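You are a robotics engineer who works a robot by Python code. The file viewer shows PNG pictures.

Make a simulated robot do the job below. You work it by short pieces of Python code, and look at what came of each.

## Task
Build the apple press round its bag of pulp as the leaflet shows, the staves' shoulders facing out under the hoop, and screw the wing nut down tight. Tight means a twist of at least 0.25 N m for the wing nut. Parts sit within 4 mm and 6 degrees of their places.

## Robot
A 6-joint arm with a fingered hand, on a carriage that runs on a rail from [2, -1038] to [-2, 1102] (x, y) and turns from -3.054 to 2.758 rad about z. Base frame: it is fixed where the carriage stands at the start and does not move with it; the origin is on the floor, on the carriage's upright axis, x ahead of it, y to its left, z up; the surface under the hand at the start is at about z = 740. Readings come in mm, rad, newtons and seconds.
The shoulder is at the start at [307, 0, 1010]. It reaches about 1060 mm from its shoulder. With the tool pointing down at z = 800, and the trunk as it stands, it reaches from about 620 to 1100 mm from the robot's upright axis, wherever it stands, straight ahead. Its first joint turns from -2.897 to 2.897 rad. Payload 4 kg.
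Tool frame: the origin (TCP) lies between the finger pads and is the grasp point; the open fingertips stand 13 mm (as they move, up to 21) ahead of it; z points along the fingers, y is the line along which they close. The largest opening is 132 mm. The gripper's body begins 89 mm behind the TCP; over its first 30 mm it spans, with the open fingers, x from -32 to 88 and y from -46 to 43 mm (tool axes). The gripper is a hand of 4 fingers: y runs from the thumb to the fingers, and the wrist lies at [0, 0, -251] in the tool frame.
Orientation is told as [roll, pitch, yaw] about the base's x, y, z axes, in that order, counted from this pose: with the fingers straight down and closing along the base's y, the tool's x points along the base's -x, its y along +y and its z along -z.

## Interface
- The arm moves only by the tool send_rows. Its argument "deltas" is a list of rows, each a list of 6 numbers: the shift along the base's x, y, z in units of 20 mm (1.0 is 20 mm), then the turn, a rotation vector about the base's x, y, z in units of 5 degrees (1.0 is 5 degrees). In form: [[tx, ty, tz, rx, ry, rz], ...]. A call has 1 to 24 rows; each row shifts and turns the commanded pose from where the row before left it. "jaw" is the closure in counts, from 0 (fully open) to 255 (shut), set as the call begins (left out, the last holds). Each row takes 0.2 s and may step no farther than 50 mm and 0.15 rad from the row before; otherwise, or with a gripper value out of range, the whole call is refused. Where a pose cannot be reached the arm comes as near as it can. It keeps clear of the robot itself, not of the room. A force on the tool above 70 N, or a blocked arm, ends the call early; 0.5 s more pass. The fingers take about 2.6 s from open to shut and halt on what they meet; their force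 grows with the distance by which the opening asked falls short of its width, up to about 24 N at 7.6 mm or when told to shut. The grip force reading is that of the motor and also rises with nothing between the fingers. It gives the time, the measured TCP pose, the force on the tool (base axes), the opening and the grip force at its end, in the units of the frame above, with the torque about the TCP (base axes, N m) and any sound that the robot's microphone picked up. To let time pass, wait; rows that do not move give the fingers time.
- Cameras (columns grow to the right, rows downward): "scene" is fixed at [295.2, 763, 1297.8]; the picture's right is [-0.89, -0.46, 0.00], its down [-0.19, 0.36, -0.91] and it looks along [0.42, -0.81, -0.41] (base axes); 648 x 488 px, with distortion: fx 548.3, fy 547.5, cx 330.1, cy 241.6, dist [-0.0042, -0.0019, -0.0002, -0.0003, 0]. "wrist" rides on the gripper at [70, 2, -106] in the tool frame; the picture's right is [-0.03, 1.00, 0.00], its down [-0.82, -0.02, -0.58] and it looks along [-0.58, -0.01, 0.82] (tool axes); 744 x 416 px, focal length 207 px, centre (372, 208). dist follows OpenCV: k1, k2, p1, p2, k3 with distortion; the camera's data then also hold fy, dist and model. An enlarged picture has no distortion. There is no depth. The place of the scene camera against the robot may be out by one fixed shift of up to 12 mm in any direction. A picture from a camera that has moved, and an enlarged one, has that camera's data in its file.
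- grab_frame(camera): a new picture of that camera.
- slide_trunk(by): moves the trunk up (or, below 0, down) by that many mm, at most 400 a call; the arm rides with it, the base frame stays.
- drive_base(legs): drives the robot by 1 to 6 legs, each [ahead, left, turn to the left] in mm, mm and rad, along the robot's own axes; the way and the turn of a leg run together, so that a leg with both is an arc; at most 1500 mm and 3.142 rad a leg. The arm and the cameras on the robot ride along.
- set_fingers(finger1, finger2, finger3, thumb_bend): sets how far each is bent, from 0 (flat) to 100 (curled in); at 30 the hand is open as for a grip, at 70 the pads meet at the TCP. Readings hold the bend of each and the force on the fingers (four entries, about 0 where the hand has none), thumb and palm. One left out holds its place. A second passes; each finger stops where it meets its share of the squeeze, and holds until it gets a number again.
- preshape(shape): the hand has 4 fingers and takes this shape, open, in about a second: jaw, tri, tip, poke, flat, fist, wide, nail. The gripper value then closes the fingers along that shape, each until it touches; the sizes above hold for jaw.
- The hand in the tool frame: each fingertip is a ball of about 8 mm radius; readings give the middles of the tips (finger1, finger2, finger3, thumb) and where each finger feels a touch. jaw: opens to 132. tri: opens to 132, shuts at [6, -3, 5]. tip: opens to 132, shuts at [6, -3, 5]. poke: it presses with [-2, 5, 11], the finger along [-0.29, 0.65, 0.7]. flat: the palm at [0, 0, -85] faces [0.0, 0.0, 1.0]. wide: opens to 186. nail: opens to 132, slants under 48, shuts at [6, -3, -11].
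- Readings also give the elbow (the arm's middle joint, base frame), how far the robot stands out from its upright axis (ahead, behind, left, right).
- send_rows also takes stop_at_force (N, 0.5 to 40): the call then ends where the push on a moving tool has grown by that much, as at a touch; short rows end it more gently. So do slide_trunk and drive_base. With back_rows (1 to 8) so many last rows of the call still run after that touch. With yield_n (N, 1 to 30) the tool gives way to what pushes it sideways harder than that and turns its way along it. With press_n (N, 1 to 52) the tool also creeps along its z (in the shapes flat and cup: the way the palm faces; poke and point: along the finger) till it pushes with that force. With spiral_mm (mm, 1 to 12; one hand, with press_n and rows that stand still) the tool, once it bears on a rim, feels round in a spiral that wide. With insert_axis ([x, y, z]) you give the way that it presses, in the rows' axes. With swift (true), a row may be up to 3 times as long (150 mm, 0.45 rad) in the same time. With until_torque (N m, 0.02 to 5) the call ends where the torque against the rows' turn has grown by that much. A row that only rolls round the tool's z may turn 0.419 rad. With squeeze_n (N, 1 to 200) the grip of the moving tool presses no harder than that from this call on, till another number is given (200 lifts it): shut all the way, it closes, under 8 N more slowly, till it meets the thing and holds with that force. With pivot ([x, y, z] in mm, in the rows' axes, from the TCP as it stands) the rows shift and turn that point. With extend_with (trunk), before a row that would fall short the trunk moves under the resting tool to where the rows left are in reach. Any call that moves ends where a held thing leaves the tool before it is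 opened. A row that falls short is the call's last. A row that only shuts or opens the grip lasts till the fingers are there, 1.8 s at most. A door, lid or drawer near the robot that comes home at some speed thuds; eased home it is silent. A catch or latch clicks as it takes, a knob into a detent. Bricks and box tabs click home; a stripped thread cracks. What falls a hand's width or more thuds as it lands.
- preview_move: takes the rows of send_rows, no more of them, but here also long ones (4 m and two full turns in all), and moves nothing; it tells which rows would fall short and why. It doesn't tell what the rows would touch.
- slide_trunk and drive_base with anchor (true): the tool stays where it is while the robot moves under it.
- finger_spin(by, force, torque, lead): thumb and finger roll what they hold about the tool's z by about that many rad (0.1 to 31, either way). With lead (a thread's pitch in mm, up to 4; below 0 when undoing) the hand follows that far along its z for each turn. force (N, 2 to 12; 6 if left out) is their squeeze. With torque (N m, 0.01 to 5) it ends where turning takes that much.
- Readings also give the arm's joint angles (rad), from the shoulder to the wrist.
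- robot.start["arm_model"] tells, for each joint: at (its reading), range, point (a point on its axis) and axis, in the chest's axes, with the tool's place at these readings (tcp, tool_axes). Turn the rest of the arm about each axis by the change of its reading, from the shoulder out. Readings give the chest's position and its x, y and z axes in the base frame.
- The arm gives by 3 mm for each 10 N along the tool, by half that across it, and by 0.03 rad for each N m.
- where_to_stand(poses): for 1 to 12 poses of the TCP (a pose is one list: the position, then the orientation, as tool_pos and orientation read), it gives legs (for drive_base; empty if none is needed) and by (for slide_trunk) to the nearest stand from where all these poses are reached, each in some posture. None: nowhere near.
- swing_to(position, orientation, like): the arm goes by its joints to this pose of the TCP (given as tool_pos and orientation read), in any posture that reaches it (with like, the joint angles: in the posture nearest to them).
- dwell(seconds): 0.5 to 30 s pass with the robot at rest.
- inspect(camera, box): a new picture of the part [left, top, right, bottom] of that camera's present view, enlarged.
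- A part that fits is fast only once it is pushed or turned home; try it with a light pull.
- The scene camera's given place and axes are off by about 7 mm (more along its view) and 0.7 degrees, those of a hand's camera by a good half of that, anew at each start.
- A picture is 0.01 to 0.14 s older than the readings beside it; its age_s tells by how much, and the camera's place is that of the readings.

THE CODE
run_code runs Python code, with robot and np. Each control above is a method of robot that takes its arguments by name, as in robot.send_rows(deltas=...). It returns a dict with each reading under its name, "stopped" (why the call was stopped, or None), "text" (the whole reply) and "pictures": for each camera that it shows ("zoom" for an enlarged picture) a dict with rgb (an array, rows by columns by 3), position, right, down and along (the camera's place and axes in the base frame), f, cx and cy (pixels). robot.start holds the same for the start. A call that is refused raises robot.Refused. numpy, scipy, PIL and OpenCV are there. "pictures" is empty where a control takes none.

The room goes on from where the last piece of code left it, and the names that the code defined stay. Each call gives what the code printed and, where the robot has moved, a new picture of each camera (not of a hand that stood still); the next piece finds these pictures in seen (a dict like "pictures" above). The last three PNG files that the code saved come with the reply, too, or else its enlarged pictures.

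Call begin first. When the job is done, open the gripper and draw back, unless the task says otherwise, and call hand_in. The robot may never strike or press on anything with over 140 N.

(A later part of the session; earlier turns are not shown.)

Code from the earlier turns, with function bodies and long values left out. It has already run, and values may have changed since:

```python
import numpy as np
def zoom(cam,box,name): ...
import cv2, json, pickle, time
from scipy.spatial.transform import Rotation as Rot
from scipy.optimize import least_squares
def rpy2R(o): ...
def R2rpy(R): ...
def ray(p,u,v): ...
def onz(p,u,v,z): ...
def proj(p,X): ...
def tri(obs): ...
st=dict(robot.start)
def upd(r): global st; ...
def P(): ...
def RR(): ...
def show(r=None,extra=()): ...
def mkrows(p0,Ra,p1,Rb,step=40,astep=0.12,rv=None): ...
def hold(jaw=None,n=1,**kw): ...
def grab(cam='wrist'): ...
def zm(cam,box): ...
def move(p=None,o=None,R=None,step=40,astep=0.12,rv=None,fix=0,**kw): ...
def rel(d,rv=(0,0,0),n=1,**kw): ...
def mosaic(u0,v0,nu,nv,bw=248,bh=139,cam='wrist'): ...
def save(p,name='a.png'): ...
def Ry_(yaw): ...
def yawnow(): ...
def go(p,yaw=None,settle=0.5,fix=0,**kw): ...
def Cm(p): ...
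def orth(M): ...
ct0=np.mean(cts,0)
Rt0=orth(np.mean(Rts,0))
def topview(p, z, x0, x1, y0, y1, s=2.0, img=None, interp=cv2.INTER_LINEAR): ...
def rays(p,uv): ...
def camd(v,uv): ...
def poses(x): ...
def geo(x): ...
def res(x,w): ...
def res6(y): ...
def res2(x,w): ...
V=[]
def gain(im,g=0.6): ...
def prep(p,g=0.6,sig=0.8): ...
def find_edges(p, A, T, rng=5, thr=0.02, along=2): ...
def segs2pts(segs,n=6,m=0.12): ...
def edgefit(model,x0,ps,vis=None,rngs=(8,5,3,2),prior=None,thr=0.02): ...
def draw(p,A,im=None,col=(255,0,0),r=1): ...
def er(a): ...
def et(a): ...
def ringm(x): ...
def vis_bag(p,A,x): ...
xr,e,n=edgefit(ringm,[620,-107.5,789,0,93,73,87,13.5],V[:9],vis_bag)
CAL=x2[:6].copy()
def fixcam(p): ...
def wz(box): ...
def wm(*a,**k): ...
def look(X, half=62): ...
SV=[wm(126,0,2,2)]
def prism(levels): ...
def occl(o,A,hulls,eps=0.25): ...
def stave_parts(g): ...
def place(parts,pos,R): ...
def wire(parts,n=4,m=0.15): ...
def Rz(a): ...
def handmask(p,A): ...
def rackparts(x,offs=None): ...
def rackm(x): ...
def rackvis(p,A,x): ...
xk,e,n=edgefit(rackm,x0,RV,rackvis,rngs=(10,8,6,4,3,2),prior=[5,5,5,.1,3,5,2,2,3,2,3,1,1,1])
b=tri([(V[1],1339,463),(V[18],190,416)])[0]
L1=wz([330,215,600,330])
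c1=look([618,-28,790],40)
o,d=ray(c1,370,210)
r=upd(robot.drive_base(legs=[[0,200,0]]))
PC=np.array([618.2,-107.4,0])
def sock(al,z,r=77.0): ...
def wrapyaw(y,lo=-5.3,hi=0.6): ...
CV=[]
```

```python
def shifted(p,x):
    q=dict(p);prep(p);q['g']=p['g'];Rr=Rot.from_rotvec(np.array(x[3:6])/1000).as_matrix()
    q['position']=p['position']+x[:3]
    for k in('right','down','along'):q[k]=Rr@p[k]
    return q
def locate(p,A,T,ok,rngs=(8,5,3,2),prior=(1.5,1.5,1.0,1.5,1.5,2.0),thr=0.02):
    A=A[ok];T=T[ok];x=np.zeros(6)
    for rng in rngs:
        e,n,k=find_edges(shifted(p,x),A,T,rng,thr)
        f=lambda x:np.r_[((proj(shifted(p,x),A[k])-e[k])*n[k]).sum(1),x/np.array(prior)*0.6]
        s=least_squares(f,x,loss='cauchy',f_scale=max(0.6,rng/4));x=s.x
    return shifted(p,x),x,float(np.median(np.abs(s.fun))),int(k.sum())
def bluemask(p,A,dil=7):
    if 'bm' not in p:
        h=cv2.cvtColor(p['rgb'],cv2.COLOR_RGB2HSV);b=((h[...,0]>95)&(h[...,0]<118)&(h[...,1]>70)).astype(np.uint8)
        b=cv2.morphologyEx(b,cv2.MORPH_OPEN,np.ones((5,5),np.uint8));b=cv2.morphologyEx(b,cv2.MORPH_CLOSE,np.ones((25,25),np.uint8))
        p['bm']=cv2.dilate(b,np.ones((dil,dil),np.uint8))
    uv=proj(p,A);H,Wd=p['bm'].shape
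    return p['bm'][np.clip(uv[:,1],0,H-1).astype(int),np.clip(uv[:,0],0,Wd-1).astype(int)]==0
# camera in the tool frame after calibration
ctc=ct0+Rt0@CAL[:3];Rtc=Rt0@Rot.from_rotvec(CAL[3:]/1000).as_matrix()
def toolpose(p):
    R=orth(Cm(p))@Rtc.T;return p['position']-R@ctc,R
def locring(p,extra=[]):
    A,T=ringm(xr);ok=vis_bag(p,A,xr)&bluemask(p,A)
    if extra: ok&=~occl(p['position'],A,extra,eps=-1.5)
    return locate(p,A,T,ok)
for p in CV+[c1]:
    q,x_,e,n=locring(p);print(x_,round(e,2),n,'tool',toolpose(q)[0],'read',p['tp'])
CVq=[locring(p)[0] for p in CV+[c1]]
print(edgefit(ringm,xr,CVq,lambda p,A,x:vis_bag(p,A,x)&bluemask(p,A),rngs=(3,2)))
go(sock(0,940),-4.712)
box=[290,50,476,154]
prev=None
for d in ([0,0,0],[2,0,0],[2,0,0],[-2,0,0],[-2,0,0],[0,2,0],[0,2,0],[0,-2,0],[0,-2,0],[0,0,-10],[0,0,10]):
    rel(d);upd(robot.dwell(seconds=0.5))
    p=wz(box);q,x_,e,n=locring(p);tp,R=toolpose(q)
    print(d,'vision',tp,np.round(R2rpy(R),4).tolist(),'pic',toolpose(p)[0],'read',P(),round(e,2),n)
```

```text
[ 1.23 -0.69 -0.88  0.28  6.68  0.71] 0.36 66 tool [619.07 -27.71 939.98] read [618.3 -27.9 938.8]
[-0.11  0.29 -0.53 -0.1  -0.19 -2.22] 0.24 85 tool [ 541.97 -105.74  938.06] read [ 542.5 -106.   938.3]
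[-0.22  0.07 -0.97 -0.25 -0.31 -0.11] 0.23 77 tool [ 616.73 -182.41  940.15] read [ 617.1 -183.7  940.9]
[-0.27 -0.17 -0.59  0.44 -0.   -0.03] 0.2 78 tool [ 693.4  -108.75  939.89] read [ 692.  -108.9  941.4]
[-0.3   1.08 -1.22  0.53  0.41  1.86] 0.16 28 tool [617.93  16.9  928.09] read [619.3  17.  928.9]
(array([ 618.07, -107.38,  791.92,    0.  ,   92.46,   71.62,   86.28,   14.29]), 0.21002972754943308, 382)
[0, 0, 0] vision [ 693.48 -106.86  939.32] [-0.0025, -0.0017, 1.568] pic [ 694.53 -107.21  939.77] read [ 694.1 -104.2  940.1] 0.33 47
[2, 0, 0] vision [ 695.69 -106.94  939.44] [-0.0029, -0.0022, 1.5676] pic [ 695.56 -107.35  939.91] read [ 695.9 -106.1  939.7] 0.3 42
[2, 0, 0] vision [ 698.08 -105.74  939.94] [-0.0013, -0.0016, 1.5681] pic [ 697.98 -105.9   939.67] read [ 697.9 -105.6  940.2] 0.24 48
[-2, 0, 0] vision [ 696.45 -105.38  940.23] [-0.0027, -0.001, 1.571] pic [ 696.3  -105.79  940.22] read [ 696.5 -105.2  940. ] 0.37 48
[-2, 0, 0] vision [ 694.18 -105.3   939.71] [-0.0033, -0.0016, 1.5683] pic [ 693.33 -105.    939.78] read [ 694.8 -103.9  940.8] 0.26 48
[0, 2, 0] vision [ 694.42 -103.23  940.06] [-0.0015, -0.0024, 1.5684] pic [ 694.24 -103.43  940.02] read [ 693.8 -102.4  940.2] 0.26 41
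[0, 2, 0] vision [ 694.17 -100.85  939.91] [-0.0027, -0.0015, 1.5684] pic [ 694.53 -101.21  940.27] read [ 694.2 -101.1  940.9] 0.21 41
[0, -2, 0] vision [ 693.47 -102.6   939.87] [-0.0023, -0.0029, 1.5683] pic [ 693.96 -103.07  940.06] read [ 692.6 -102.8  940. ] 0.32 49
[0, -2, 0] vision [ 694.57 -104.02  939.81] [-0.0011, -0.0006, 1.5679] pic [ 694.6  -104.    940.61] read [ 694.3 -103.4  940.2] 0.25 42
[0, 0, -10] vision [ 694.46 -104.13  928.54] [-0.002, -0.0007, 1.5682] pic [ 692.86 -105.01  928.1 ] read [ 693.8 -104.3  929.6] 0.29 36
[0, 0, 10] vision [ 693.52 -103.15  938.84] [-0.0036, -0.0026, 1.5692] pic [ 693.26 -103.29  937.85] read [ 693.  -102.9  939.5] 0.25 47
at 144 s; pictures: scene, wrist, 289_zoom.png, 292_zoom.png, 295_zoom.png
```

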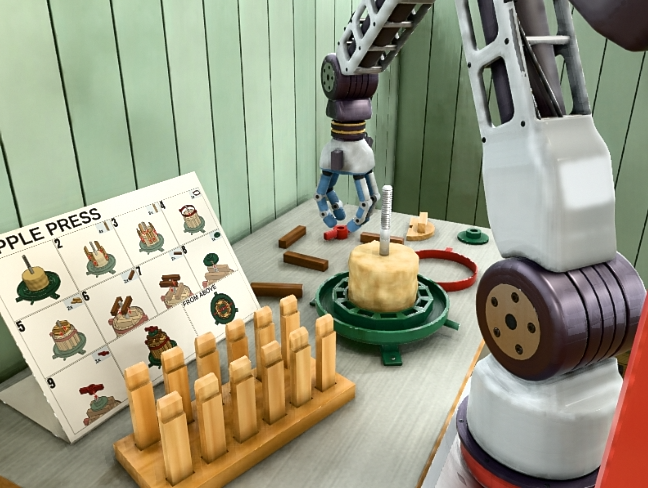

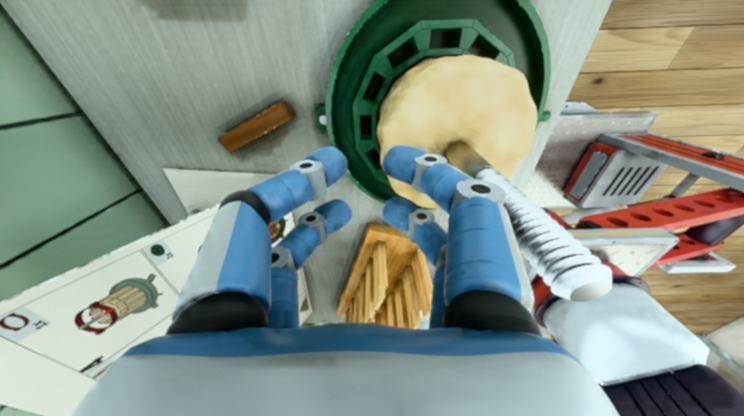

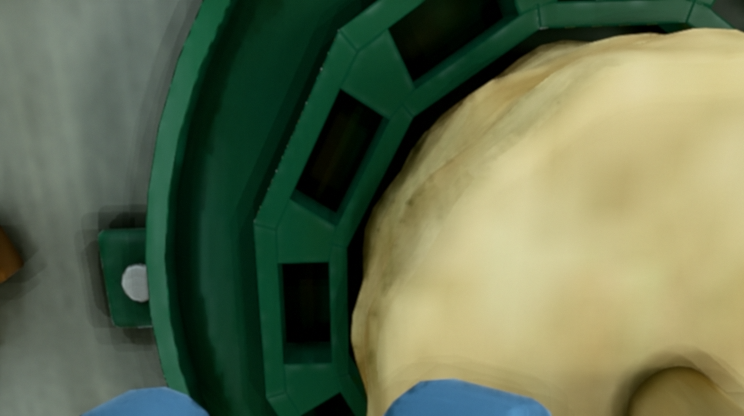

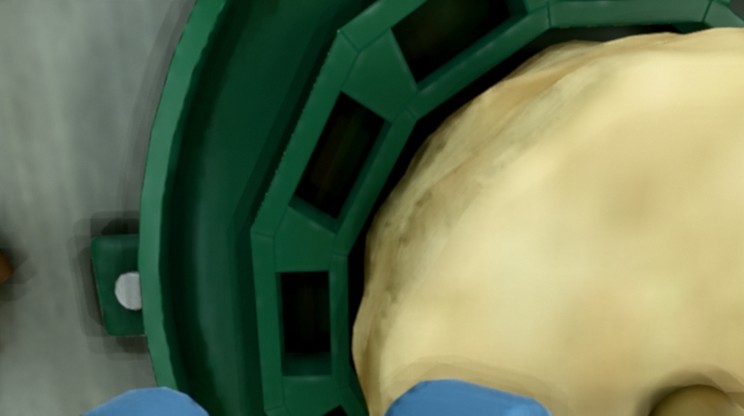

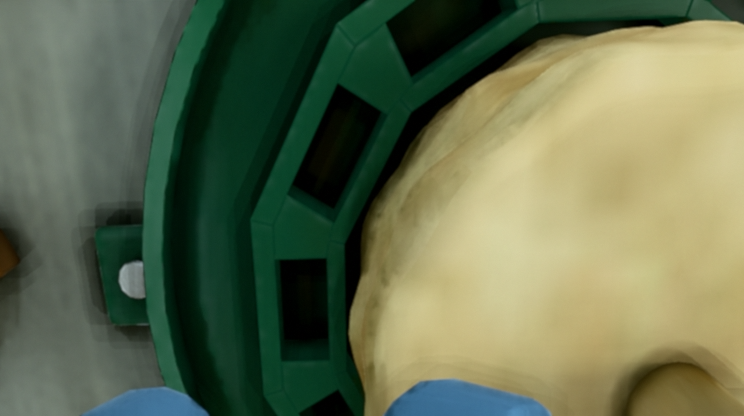

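```python
xr[5]=71.62;xr[7]=14.29;RS=78.95
go([750,-60,1040],-4.712,settle=0)
go([765,5,900],-4.712,settle=0);go([765,5,765],-4.712)
p=wz([186,40,558,248]);print(toolpose(p)[0],P())
r=rel([0,0,-25],n=12,stop_at_force=2);show();hold(n=3);show(extra=['mean force','fingertips','finger forces'])
p=wz([186,40,558,248]);print(toolpose(p)[0])
rel([0,0,30],n=2)
go([765,5,950],settle=0);show()
```

```text
[765.26   6.69 764.33] [764.6   7.1 762.4]
t 150.3 pos [765.1, 6.7, 755.0] ori [0.002, -0.004, 1.568] F [-0.8, -0.1, 0.5] T [0.01, 0.01, -0.06] w 20.0 gf 0.2 stop stopped in row 8: the force on the tool changed by as much as was asked; the commanded pose now lies on the row's line, as far along as the tool got
t 151.7 pos [766.9, 6.5, 754.6] ori [0.002, -0.002, 1.568] F [0.4, -0.5, -0.6] T [0.01, 0.02, -0.04] w 20.0 gf 0.1 stop None ('mean force', [0.01, 0.2, 0.26]) ('fingertips', [[18.0, 17.5, 5.1], [-18.2, 18.7, 6.1], [-18.3, -18.3, 5.0], [18.0, -18.0, 5.3]]) ('finger forces', [0.0, 0.0, 0.2, 0.1, 0.0, 0.0])
[766.12   7.22 754.64]
t 154.0 pos [762.9, 5.4, 951.3] ori [-0.002, 0.002, 1.569] F [0.4, -0.7, 0.0] T [0.0, -0.05, -0.03] w 20.0 gf 0.0 stop None
at 154 s; pictures: scene, wrist, 301_zoom.png, 304_zoom.png
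```

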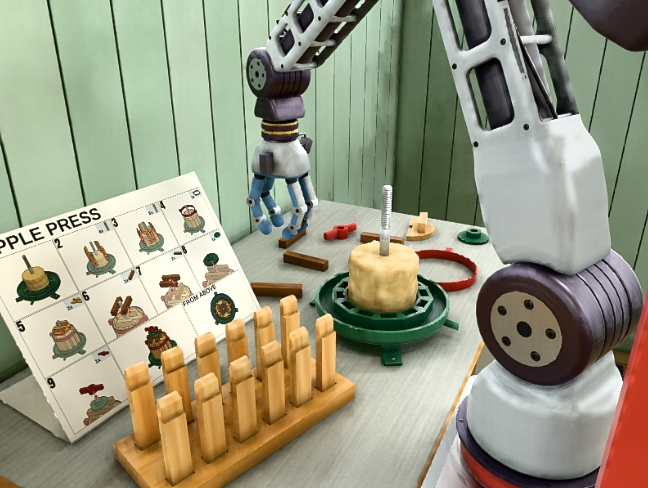

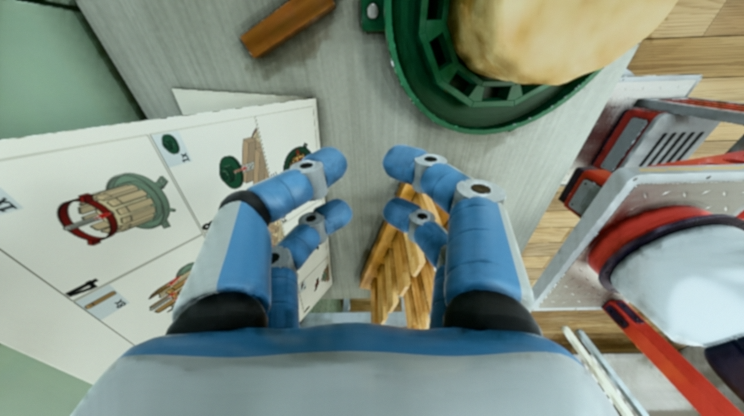

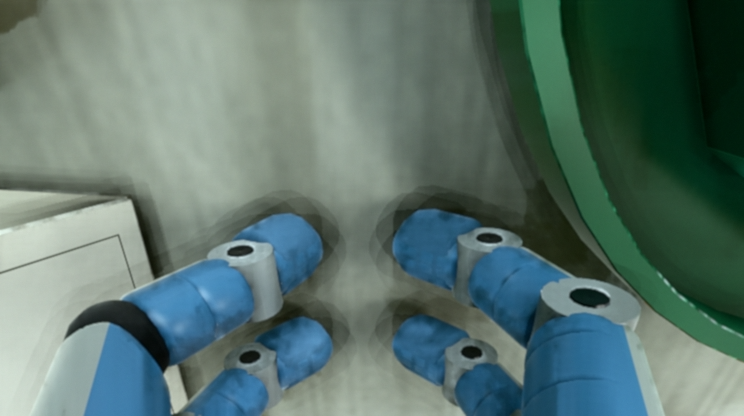

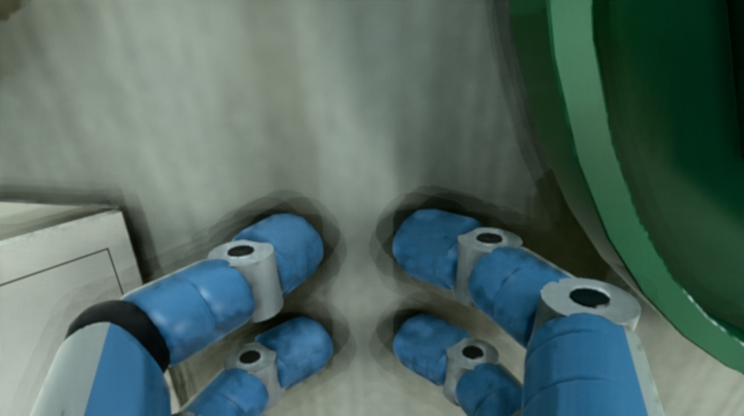

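```python
DZ=7.0
CAL[:3]+=Rt0.T@np.array([0,0,-DZ]);ctc=ct0+Rt0@CAL[:3];print(ctc)
for p in V+SV+CV+CVq+[c1]: p['position']=p['position']+np.array([0,0,DZ])
xr[2]+=DZ;xk[2]+=DZ
G=[13.9,28.0,25.2,9.25,6.7,0.14,5.25,1.9,140.0]
AR=xk[3]
def rackpos(r_,i): return np.array(xk[:3])-er(AR)*xk[5]*r_-et(AR)*xk[4]*i
NC=-2.3
def stave_at(pos,R,L=None): return place(stave_parts(G[:8]+[L or G[8]]),pos,R)
inrack={(r_,i) for r_ in range(2) for i in range(6)}
def locrack(p):
    parts=[]
    for k in inrack: parts+=stave_at(rackpos(*k),Rz(AR),121)
    A,T=wire(parts,5);ok=~occl(p['position'],A,[v for v,e in parts])&bluemask(p,A)&(A[:,2]>770)
    return locate(p,A,T,ok,rngs=(10,7,4,3)),A[ok]
YP=AR+np.pi/2-2*np.pi
tgt=rackpos(0,0)+er(AR)*NC
hold(205)
go(np.r_[tgt[:2],960],YP,settle=0);go(np.r_[tgt[:2],910],YP);show(extra=['joint angles'])
p=wm(249,20,1,2);(q,x_,e,n),A=locrack(p);print(x_,e,n,toolpose(q)[0],tgt)
save(draw(q,A))
```

```text
[  68.05    5.66 -112.32]
t 160.7 pos [609.9, 148.7, 910.4] ori [-0.001, -0.004, -1.891] F [0.6, 0.1, 0.3] T [-0.01, -0.01, 0.0] w 25.3 gf 0.0 stop None ('joint angles', [0.176, 0.012, 0.0, 2.466, -0.007, 0.667, 0.15])
[ 0.76  0.54  0.09 -7.36 -1.19  1.08] 0.7026964124551172 288 [609.44 148.79 911.11] [608.98 146.74 886.36]
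at 161 s; pictures: scene, wrist, a.png
```

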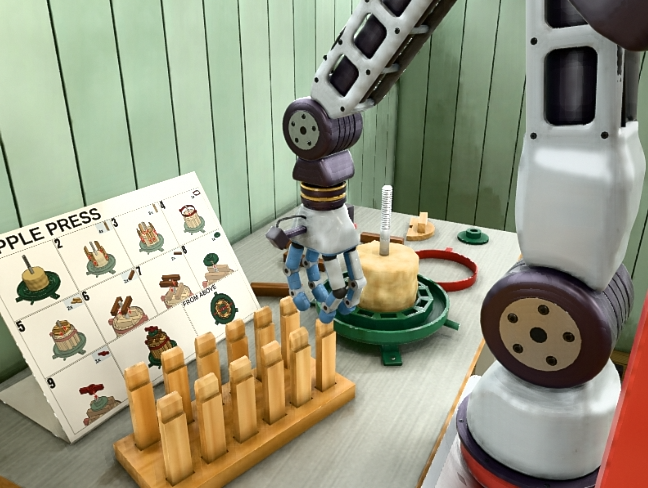

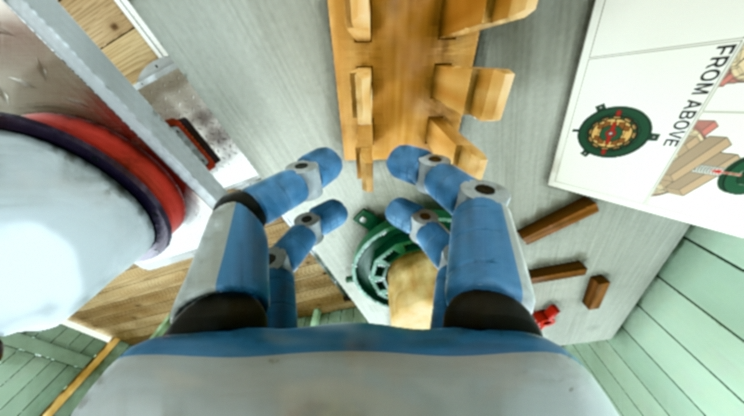

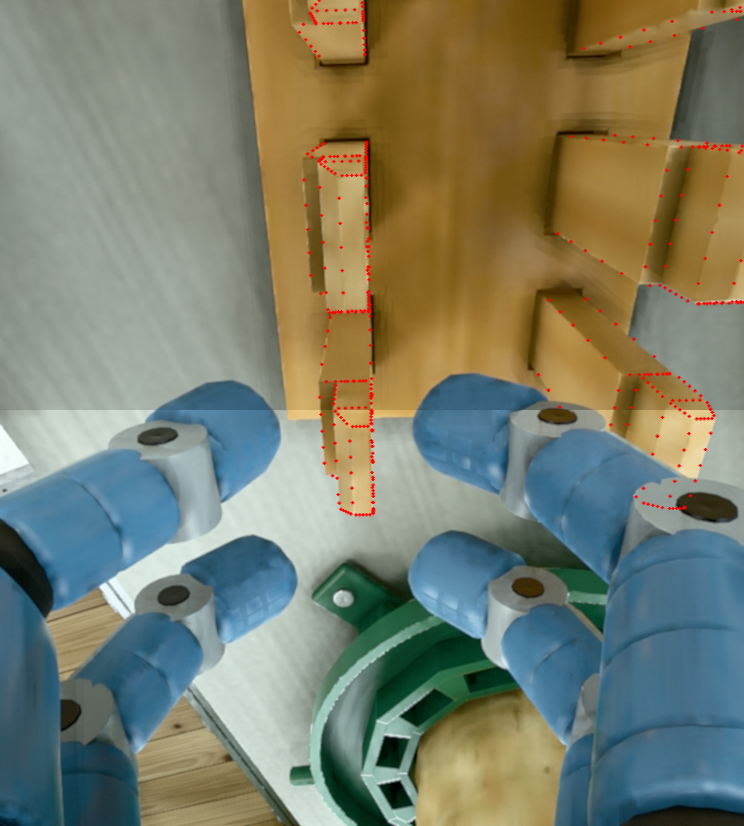

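```python
tp=toolpose(q)[0]
r=rel(np.r_[tgt[:2]-tp[:2],878.5-tp[2]],n=4,stop_at_force=6);upd(robot.dwell(seconds=0.5));show(extra=['joint angles'])
p=wz([249,90,497,229]);(q,x_,e,n),A=locrack(p);tp,R=toolpose(q);print(x_,e,n,tp,tgt,R.T@(tgt-tp))
save(draw(q,A),'a.png')
```

```text
t 163.0 pos [608.5, 144.2, 876.4] ori [-0.001, -0.004, -1.891] F [0.3, 0.9, -0.7] T [-0.01, 0.01, -0.04] w 25.3 gf 0.1 stop None ('joint angles', [0.187, 0.093, 0.0, 2.505, -0.009, 0.546, 0.141])
[-0.08  0.04  0.62 -0.84 -2.76  0.58] 0.44044907362537633 148 [608.49 145.4  876.54] [608.98 146.74 886.36] [ 1.39  0.04 -9.82]
at 163 s; pictures: scene, wrist, a.png
```

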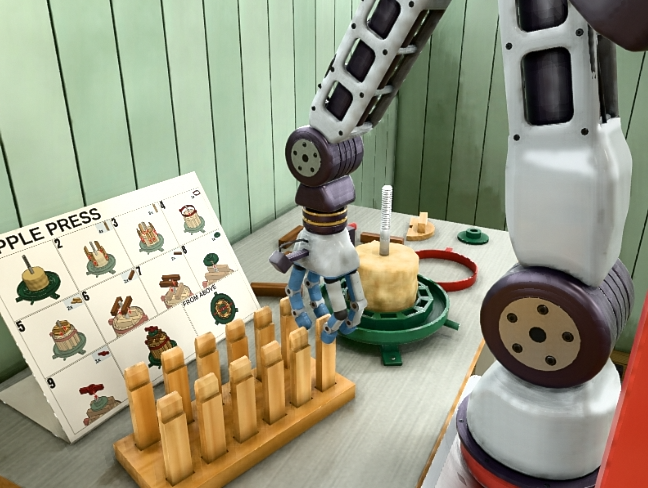

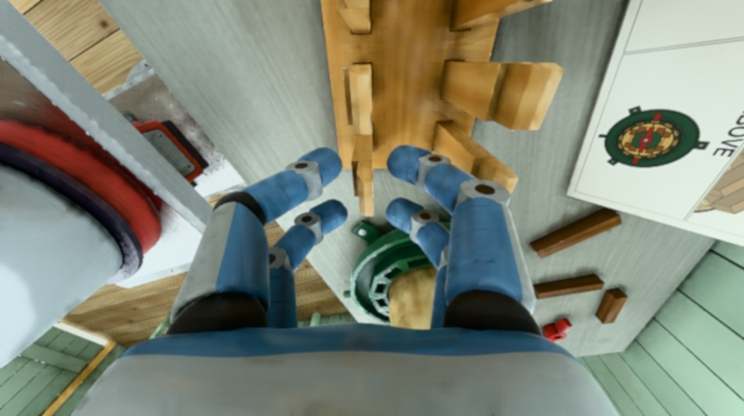

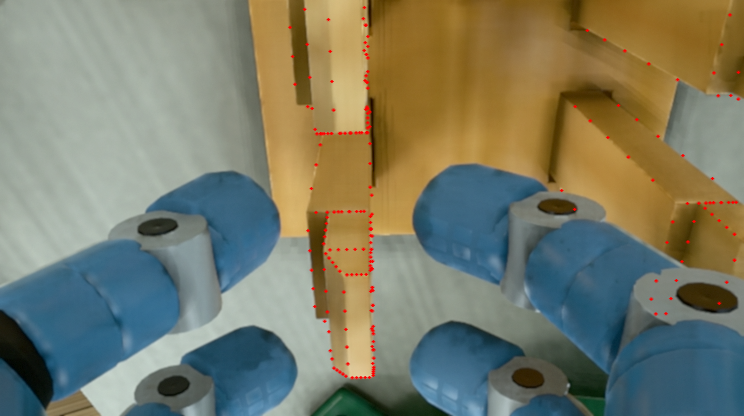

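```python
rel(np.r_[tgt[:2]-tp[:2],1.5]);upd(robot.dwell(seconds=0.5))
p=wz([249,90,497,229]);(q,x_,e,n),A=locrack(p);tp,R=toolpose(q);print(tp,R.T@(tgt-tp))
r=hold(255,n=1,squeeze_n=12);hold(n=3);print(st['text'])
p=wz([249,90,497,229]);save(p,'a.png')
```

```text
[609.38 145.87 877.63] [ 0.67 -0.64 -8.73]
time: 166.4
tool_pos: [609.8, 145.0, 877.3]
orientation: [-0.003, -0.003, -1.892]
ft_force: [-0.4, 0.0, 0.4]
mean force: [-0.3, 0.37, -0.1]
wrist_torque: [0.01, -0.03, -0.01]
grip_width: 0.4
grip_force: 8.9
shape: jaw
bend: [71.0, 71.0, 71.0, 71.0]
finger forces: [6.2, 0.0, 0.0, 0.1, 8.2, 0.0]
fingertips: [[18.0, 7.0, 3.7], [-17.8, 5.2, 3.8], [-17.9, -5.9, 4.4], [18.6, -5.9, 4.1]]
touch: [[16.5, 0.8, 4.8], -, -, [16.3, -5.1, 7.3]]
joint angles: [0.185, 0.091, 0.0, 2.501, -0.007, 0.552, 0.143]
elbow: [383.4, 192.0, 1428.7]
joints allow a turn about the tool's z of: [2.793, -3.142]
trunk travel left (down, up): [-325.0, 303.0]
robot x, y, heading: [2.2, 202.7, -0.004]
stands out: [667.0, 300.0, 1129.0, 1471.0]
chest position: [307.4, 202.7, 1011.4]
chest axes: [[1.0, 0.0012, 0.0], [-0.0012, 1.0, 0.0], [0.0, 0.0, 1.0]]
at 166 s; pictures: scene, wrist, a.png
```

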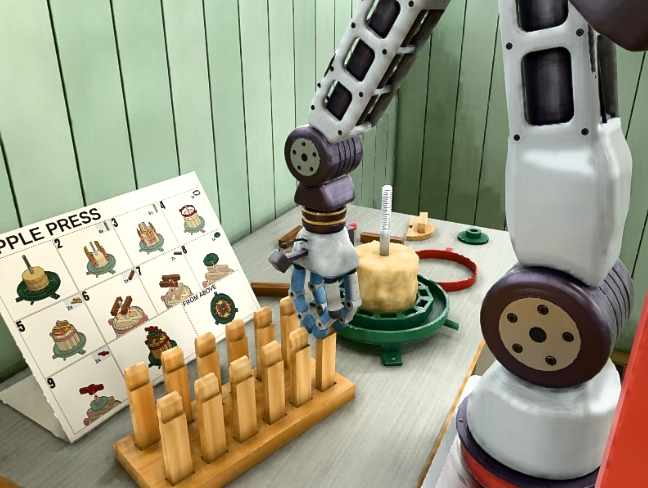

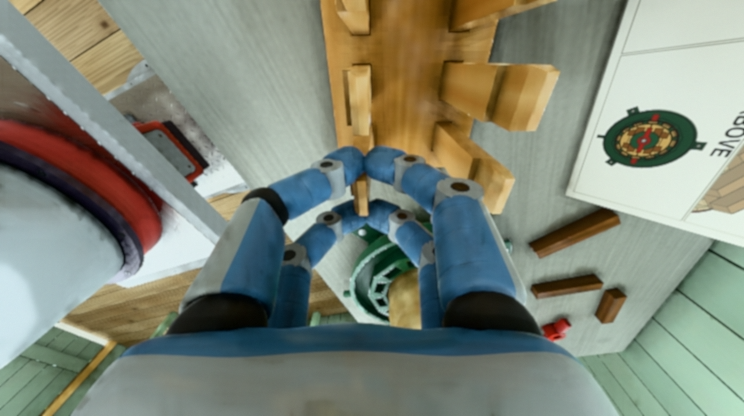

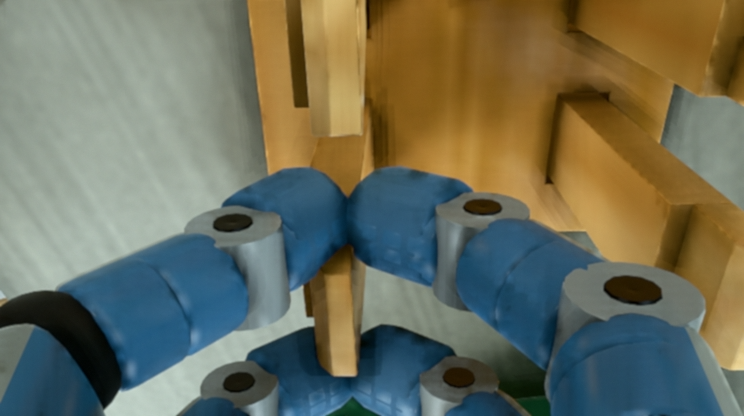

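```python
hold(205);hold(n=2)
p=wz([249,90,497,229]);(q,x_,e,n),A=locrack(p);tp,R=toolpose(q);print(tp,R.T@(tgt-tp),e)
save(draw(q,A),'a.png')
want=np.r_[tgt[:2],878.5]-R@np.array([18,0,0])
rel(want-tp,n=2);upd(robot.dwell(seconds=0.5))
p=wz([249,60,497,199]);(q,x_,e,n),A=locrack(p);tp,R=toolpose(q);print(tp,R.T@(tgt-tp),e)
save(draw(q,A),'b.png')
r=hold(255,n=1,squeeze_n=12);hold(n=3);print(st['text'])
p=wz([249,90,497,229]);save(p,'c.png')
```

```text
[609.32 145.83 877.39] [ 0.73 -0.59 -8.96] 0.48739675461737
[602.82 130.97 879.74] [16.9   0.86 -6.64] 0.4327411181539809
time: 172.1
tool_pos: [603.8, 129.8, 879.9]
orientation: [-0.001, -0.004, -1.892]
ft_force: [-0.3, 0.0, 1.0]
mean force: [0.0, -0.32, 1.56]
wrist_torque: [-0.02, 0.01, -0.14]
grip_width: 11.1
grip_force: 11.9
shape: jaw
bend: [72.0, 73.0, 70.0, 66.0]
finger forces: [7.0, 9.9, 10.0, 0.1, 9.0, 0.1]
fingertips: [[18.2, 5.3, 3.3], [-18.0, 2.8, 1.5], [-17.8, -9.2, 1.8], [20.4, -9.3, 2.1]]
touch: [[15.7, 0.1, 2.3], [-15.1, 0.3, 2.6], [-16.3, -5.3, 3.0], [14.4, -8.3, 3.3]]
joint angles: [0.237, 0.079, 0.0, 2.506, -0.007, 0.559, 0.094]
elbow: [377.8, 188.0, 1430.0]
joints allow a turn about the tool's z of: [2.793, -2.967]
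trunk travel left (down, up): [-325.0, 303.0]
robot x, y, heading: [2.2, 202.7, -0.004]
stands out: [662.0, 300.0, 1129.0, 1471.0]
chest position: [307.3, 202.7, 1011.4]
chest axes: [[1.0, 0.0012, 0.0], [-0.0012, 1.0, 0.0], [0.0, 0.0, 1.0]]
at 172 s; pictures: scene, wrist, a.png, b.png, c.png
```

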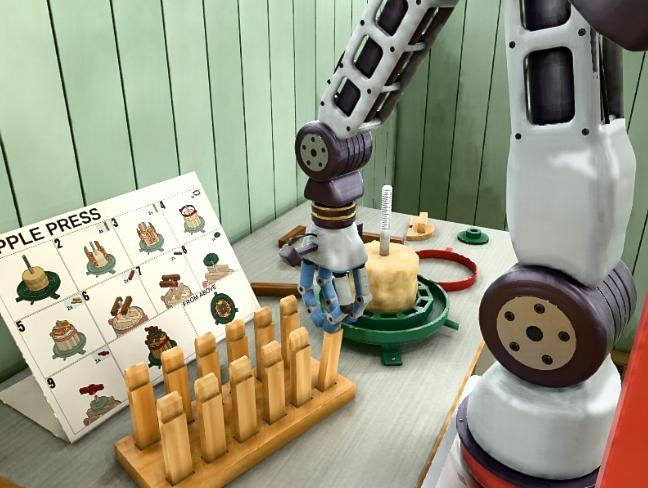

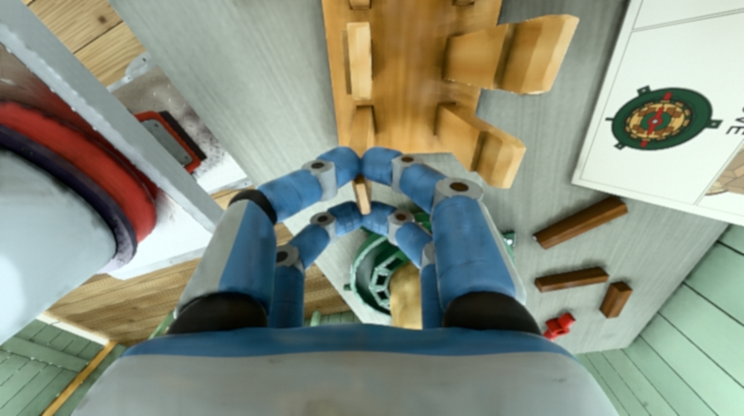

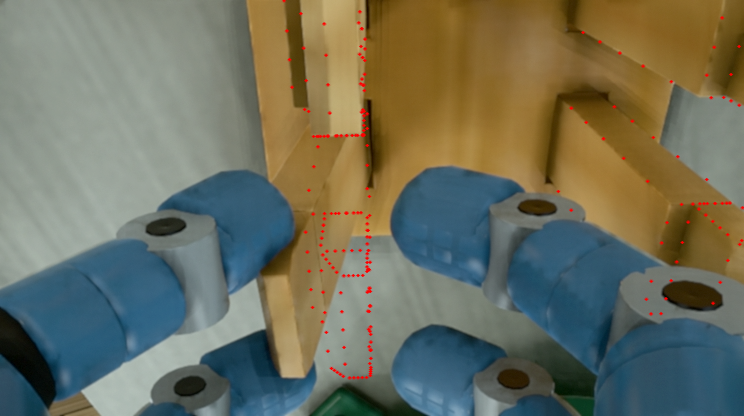

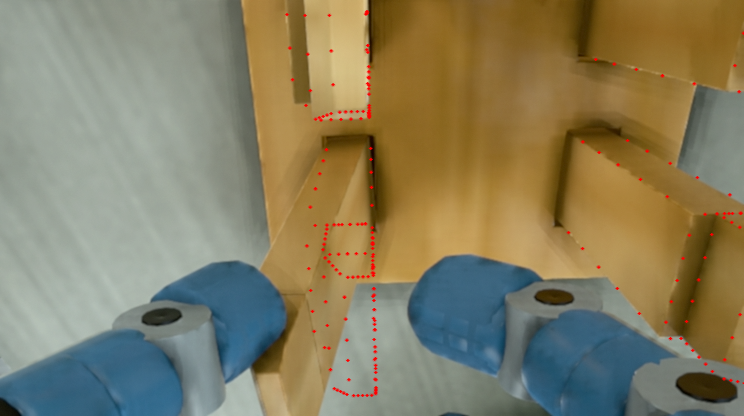

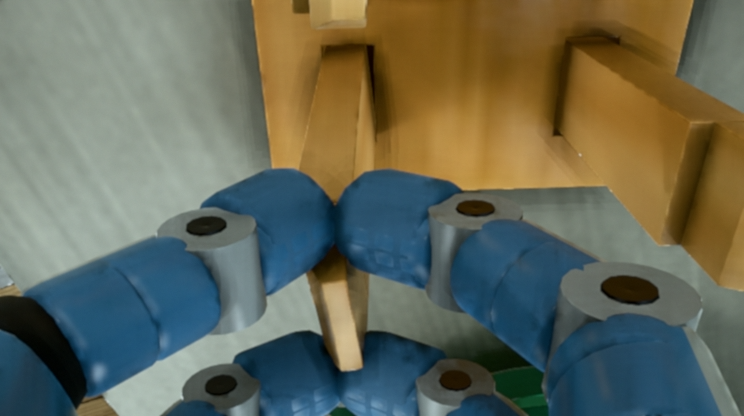

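```python
rel(np.r_[tgt[:2]-tp[:2],-1],n=6);hold(n=3);show(extra=['mean force','fingertips','finger forces'])
save(wz([249,90,497,229]),'a.png')
r=upd(robot.set_fingers(finger2=62,finger3=62));show(extra=['fingertips','finger forces','bend'])
save(wz([249,90,497,229]),'b.png')
save(zm('scene',[270,270,390,400]),'c.png')
```

```text
t 174.3 pos [610.5, 146.6, 877.8] ori [-0.001, -0.008, -1.894] F [0.8, -1.6, 1.6] T [-0.13, 0.02, -0.11] w 11.1 gf 12.0 stop None ('mean force', [0.03, -1.64, 1.34]) ('fingertips', [[18.2, 5.3, 3.3], [-18.2, 2.1, 1.2], [-17.8, -9.2, 1.8], [20.4, -9.3, 2.1]]) ('finger forces', [7.3, 0.0, 11.3, 0.0, 8.6, 0.1])
t 175.6 pos [610.5, 146.9, 877.5] ori [-0.001, -0.005, -1.892] F [0.7, 0.7, -0.5] T [0.02, 0.0, 0.01] w 0.0 gf 0.1 stop None ('fingertips', [[18.3, 2.5, 1.4], [-17.6, 20.1, 5.7], [-17.7, -19.8, 3.7], [18.7, -9.7, 1.6]]) ('finger forces', [0.1, 0.0, 0.0, 0.0, 0.1, 0.0]) ('bend', [73.0, 63.0, 63.0, 67.0])
at 176 s; pictures: scene, wrist, a.png, b.png, c.png
```

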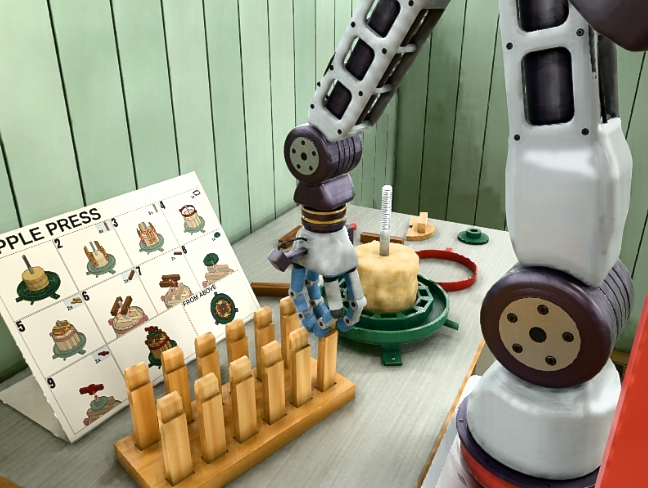

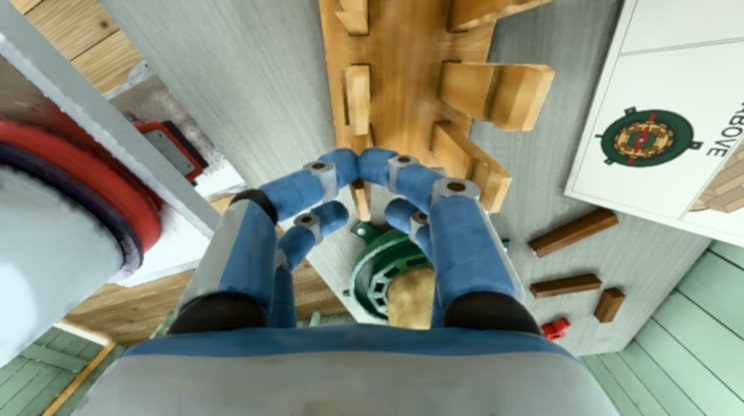

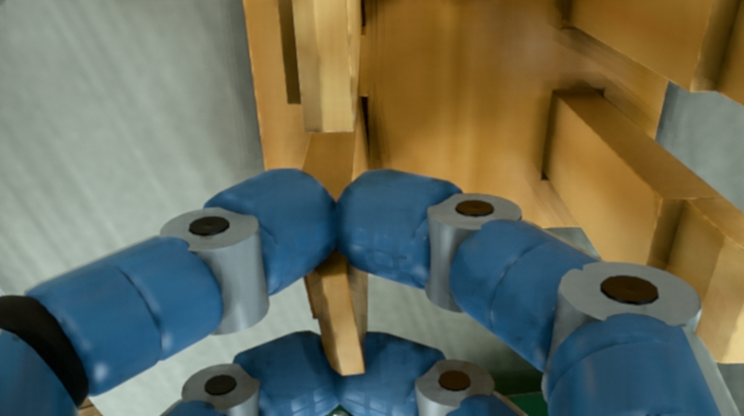

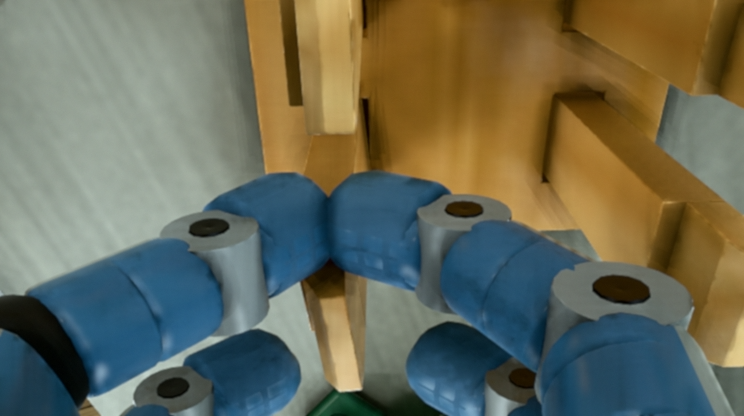

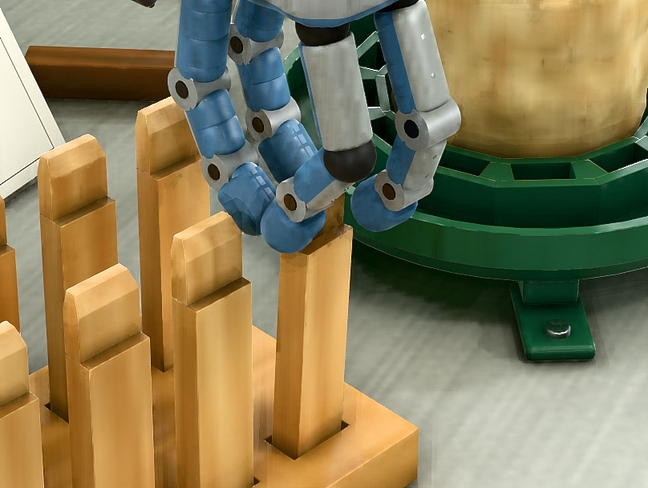

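```python
r=upd(robot.set_fingers(finger1=60,thumb_bend=60));show(extra=['fingertips','finger forces','bend'])
p=wz([249,90,497,229]);(q,x_,e,n),A=locrack(p);tp,R=toolpose(q);print(tp,R.T@(tgt-tp),e)
save(draw(q,A),'a.png')
save(zm('scene',[270,270,390,400]),'c.png')
```

```text
t 176.9 pos [610.5, 146.9, 877.5] ori [-0.001, -0.005, -1.892] F [0.0, -0.1, -0.2] T [-0.02, 0.03, 0.0] w 29.7 gf 0.1 stop None ('fingertips', [[17.9, 19.9, 4.8], [-18.2, 20.9, 5.0], [-18.0, -22.5, 4.0], [19.5, -23.1, 4.6]]) ('finger forces', [0.1, 0.1, 0.0, 0.1, 0.1, 0.1]) ('bend', [62.0, 62.0, 62.0, 60.0])
[610.43 145.52 878.63] [ 0.66 -1.75 -7.73] 0.5175668448381253
at 177 s; pictures: scene, wrist, a.png, c.png
```

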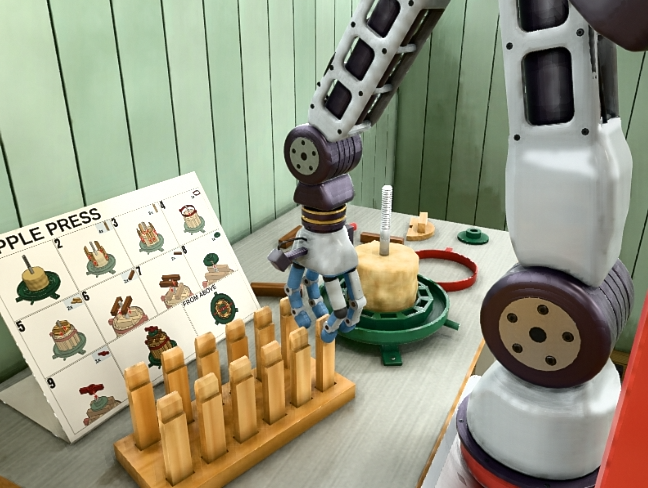

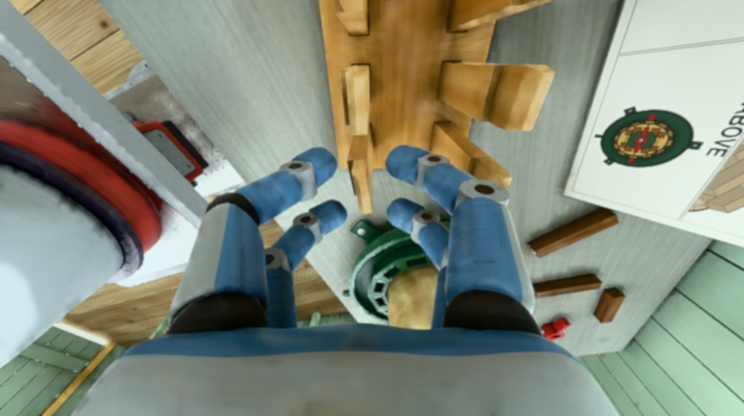

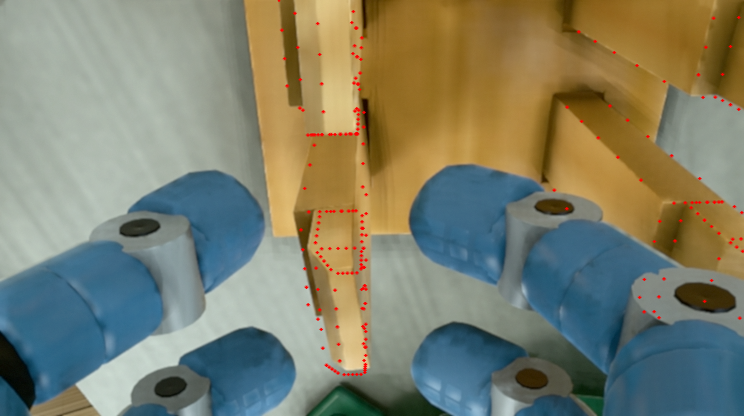

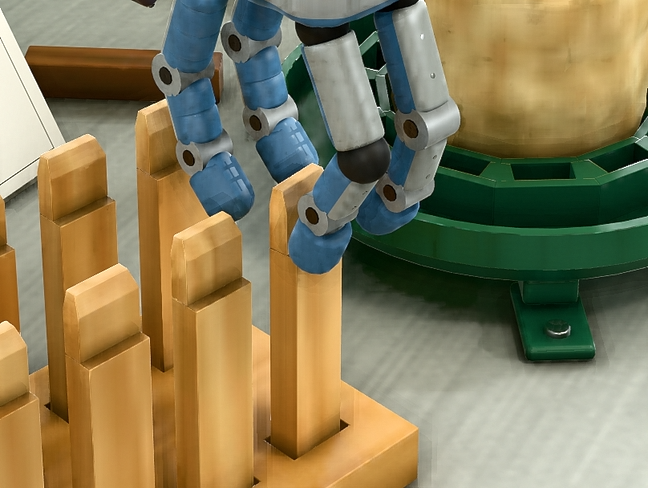

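```python
hold(200);hold(n=2)
want=np.r_[tgt[:2],878.0]-R@np.array([-18,0,0])
rel(want-tp,n=3);upd(robot.dwell(seconds=0.5))
p=wz([249,90,497,229]);(q,x_,e,n),A=locrack(p);tp,R=toolpose(q);print(tp,R.T@(tgt-tp),e)
save(draw(q,A),'a.png')
r=upd(robot.set_fingers(finger2=72,finger3=72));hold(n=3);print(st['text'])
p=wz([249,120,497,259]);save(p,'b.png')
save(zm('scene',[270,270,390,400]),'c.png')
```

```text
[612.57 164.67 878.51] [-18.17   2.22  -7.79] 0.4946923620287479
time: 181.6
tool_pos: [613.6, 164.1, 878.5]
orientation: [-0.001, -0.005, -1.892]
ft_force: [-0.2, -0.8, 1.0]
mean force: [-0.11, 0.01, 0.3]
wrist_torque: [-0.02, -0.03, -0.02]
grip_width: 29.7
grip_force: 4.4
shape: fingers
bend: [62.0, 68.0, 69.0, 61.0]
finger forces: [0.0, 4.1, 4.0, 0.0, 0.0, 0.1]
fingertips: [[18.1, 21.9, 5.4], [-17.9, 10.6, 4.9], [-17.6, -9.9, 4.6], [18.0, -23.1, 4.6]]
touch: [-, [-19.0, 5.4, 3.6], [-17.9, -3.9, 4.9], -]
joint angles: [0.124, 0.089, 0.0, 2.501, -0.009, 0.555, 0.204]
elbow: [383.9, 194.9, 1429.1]
joints allow a turn about the tool's z of: [2.793, -3.142]
trunk travel left (down, up): [-325.0, 303.0]
robot x, y, heading: [2.2, 202.7, -0.004]
stands out: [680.0, 300.0, 1129.0, 1471.0]
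chest position: [307.4, 202.7, 1011.4]
chest axes: [[1.0, 0.0012, 0.0], [-0.0012, 1.0, 0.0], [0.0, 0.0, 1.0]]
at 182 s; pictures: scene, wrist, a.png, b.png, c.png
```

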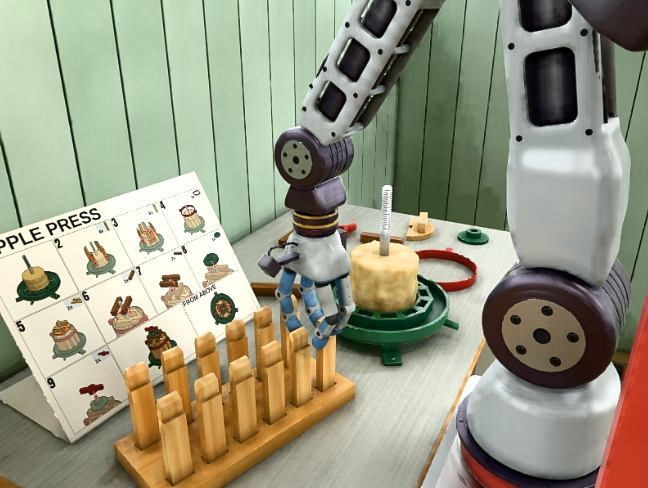

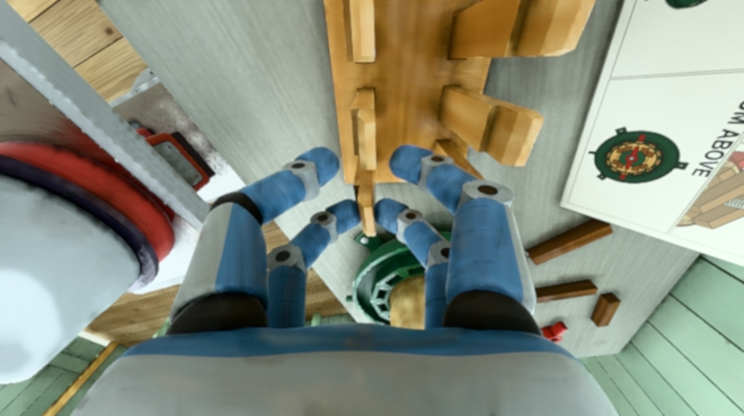

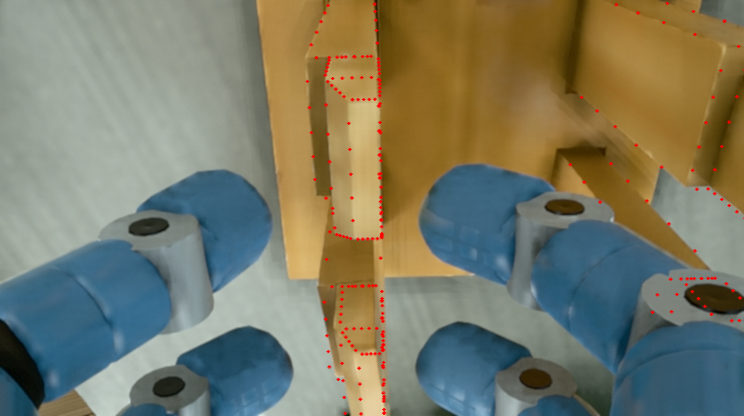

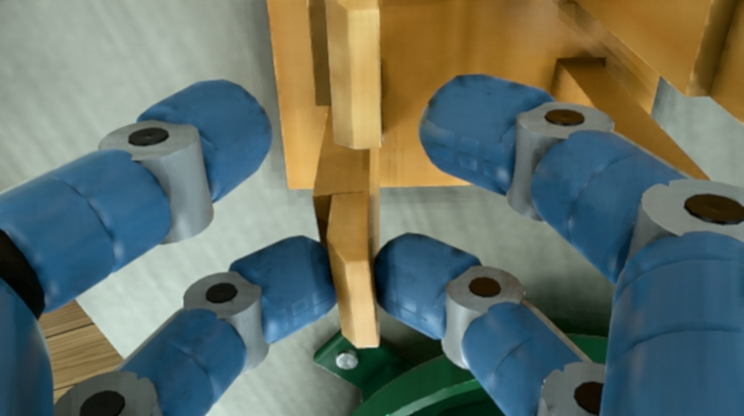

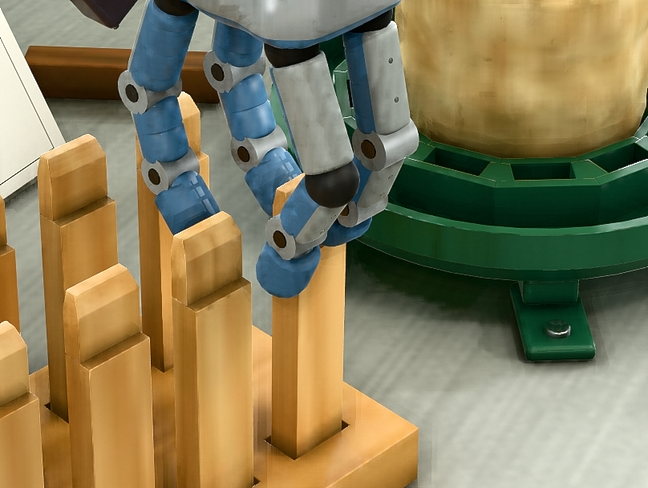

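```python
hold(n=1,squeeze_n=200)
r=upd(robot.set_fingers(finger2=75,finger3=75));hold(n=3);show(extra=['fingertips','finger forces','bend','touch'])
r=rel([0,0,30],n=6,stop_at_force=8);hold(n=3);show(extra=['mean force','fingertips','finger forces'])
r=rel([0,0,130],n=6);hold(n=4);show(extra=['mean force','fingertips','finger forces'])
p=wm(279,100,1,2,186,104);save(p,'b.png')
save(zm('scene',[240,130,400,330]),'c.png')
```

```text
t 183.7 pos [613.6, 164.2, 878.6] ori [-0.001, -0.005, -1.892] F [0.4, -0.5, 0.3] T [-0.01, 0.02, -0.01] w 29.7 gf 7.1 stop None ('fingertips', [[18.1, 21.9, 5.4], [-18.2, 10.1, 4.6], [-17.6, -9.9, 4.6], [18.0, -23.1, 4.6]]) ('finger forces', [0.1, 7.5, 7.3, 0.0, 0.1, 0.0]) ('bend', [62.0, 69.0, 69.0, 61.0]) ('touch', [None, [-19.1, 6.0, 4.8], [-18.5, -5.2, 4.9], None])
t 186.1 pos [613.3, 165.1, 907.5] ori [-0.001, -0.003, -1.892] F [0.0, 0.6, -1.5] T [0.01, -0.02, 0.02] w 29.7 gf 7.1 stop None ('mean force', [0.25, 0.34, -0.2]) ('fingertips', [[18.1, 21.9, 5.4], [-18.2, 10.1, 4.6], [-17.6, -9.9, 4.6], [18.0, -23.1, 4.6]]) ('finger forces', [0.0, 7.2, 7.3, 0.0, 0.0, 0.1])
t 188.7 pos [614.6, 161.8, 1039.9] ori [-0.001, -0.003, -1.892] F [0.9, 0.1, -0.9] T [0.01, -0.01, 0.01] w 29.7 gf 7.5 stop None ('mean force', [0.15, 0.15, -0.18]) ('fingertips', [[18.1, 21.9, 5.4], [-18.2, 10.1, 4.6], [-17.6, -9.9, 4.6], [18.0, -23.1, 4.6]]) ('finger forces', [0.1, 7.3, 7.2, 0.0, 0.1, 0.0])
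at 189 s; pictures: scene, wrist, b.png, c.png
```

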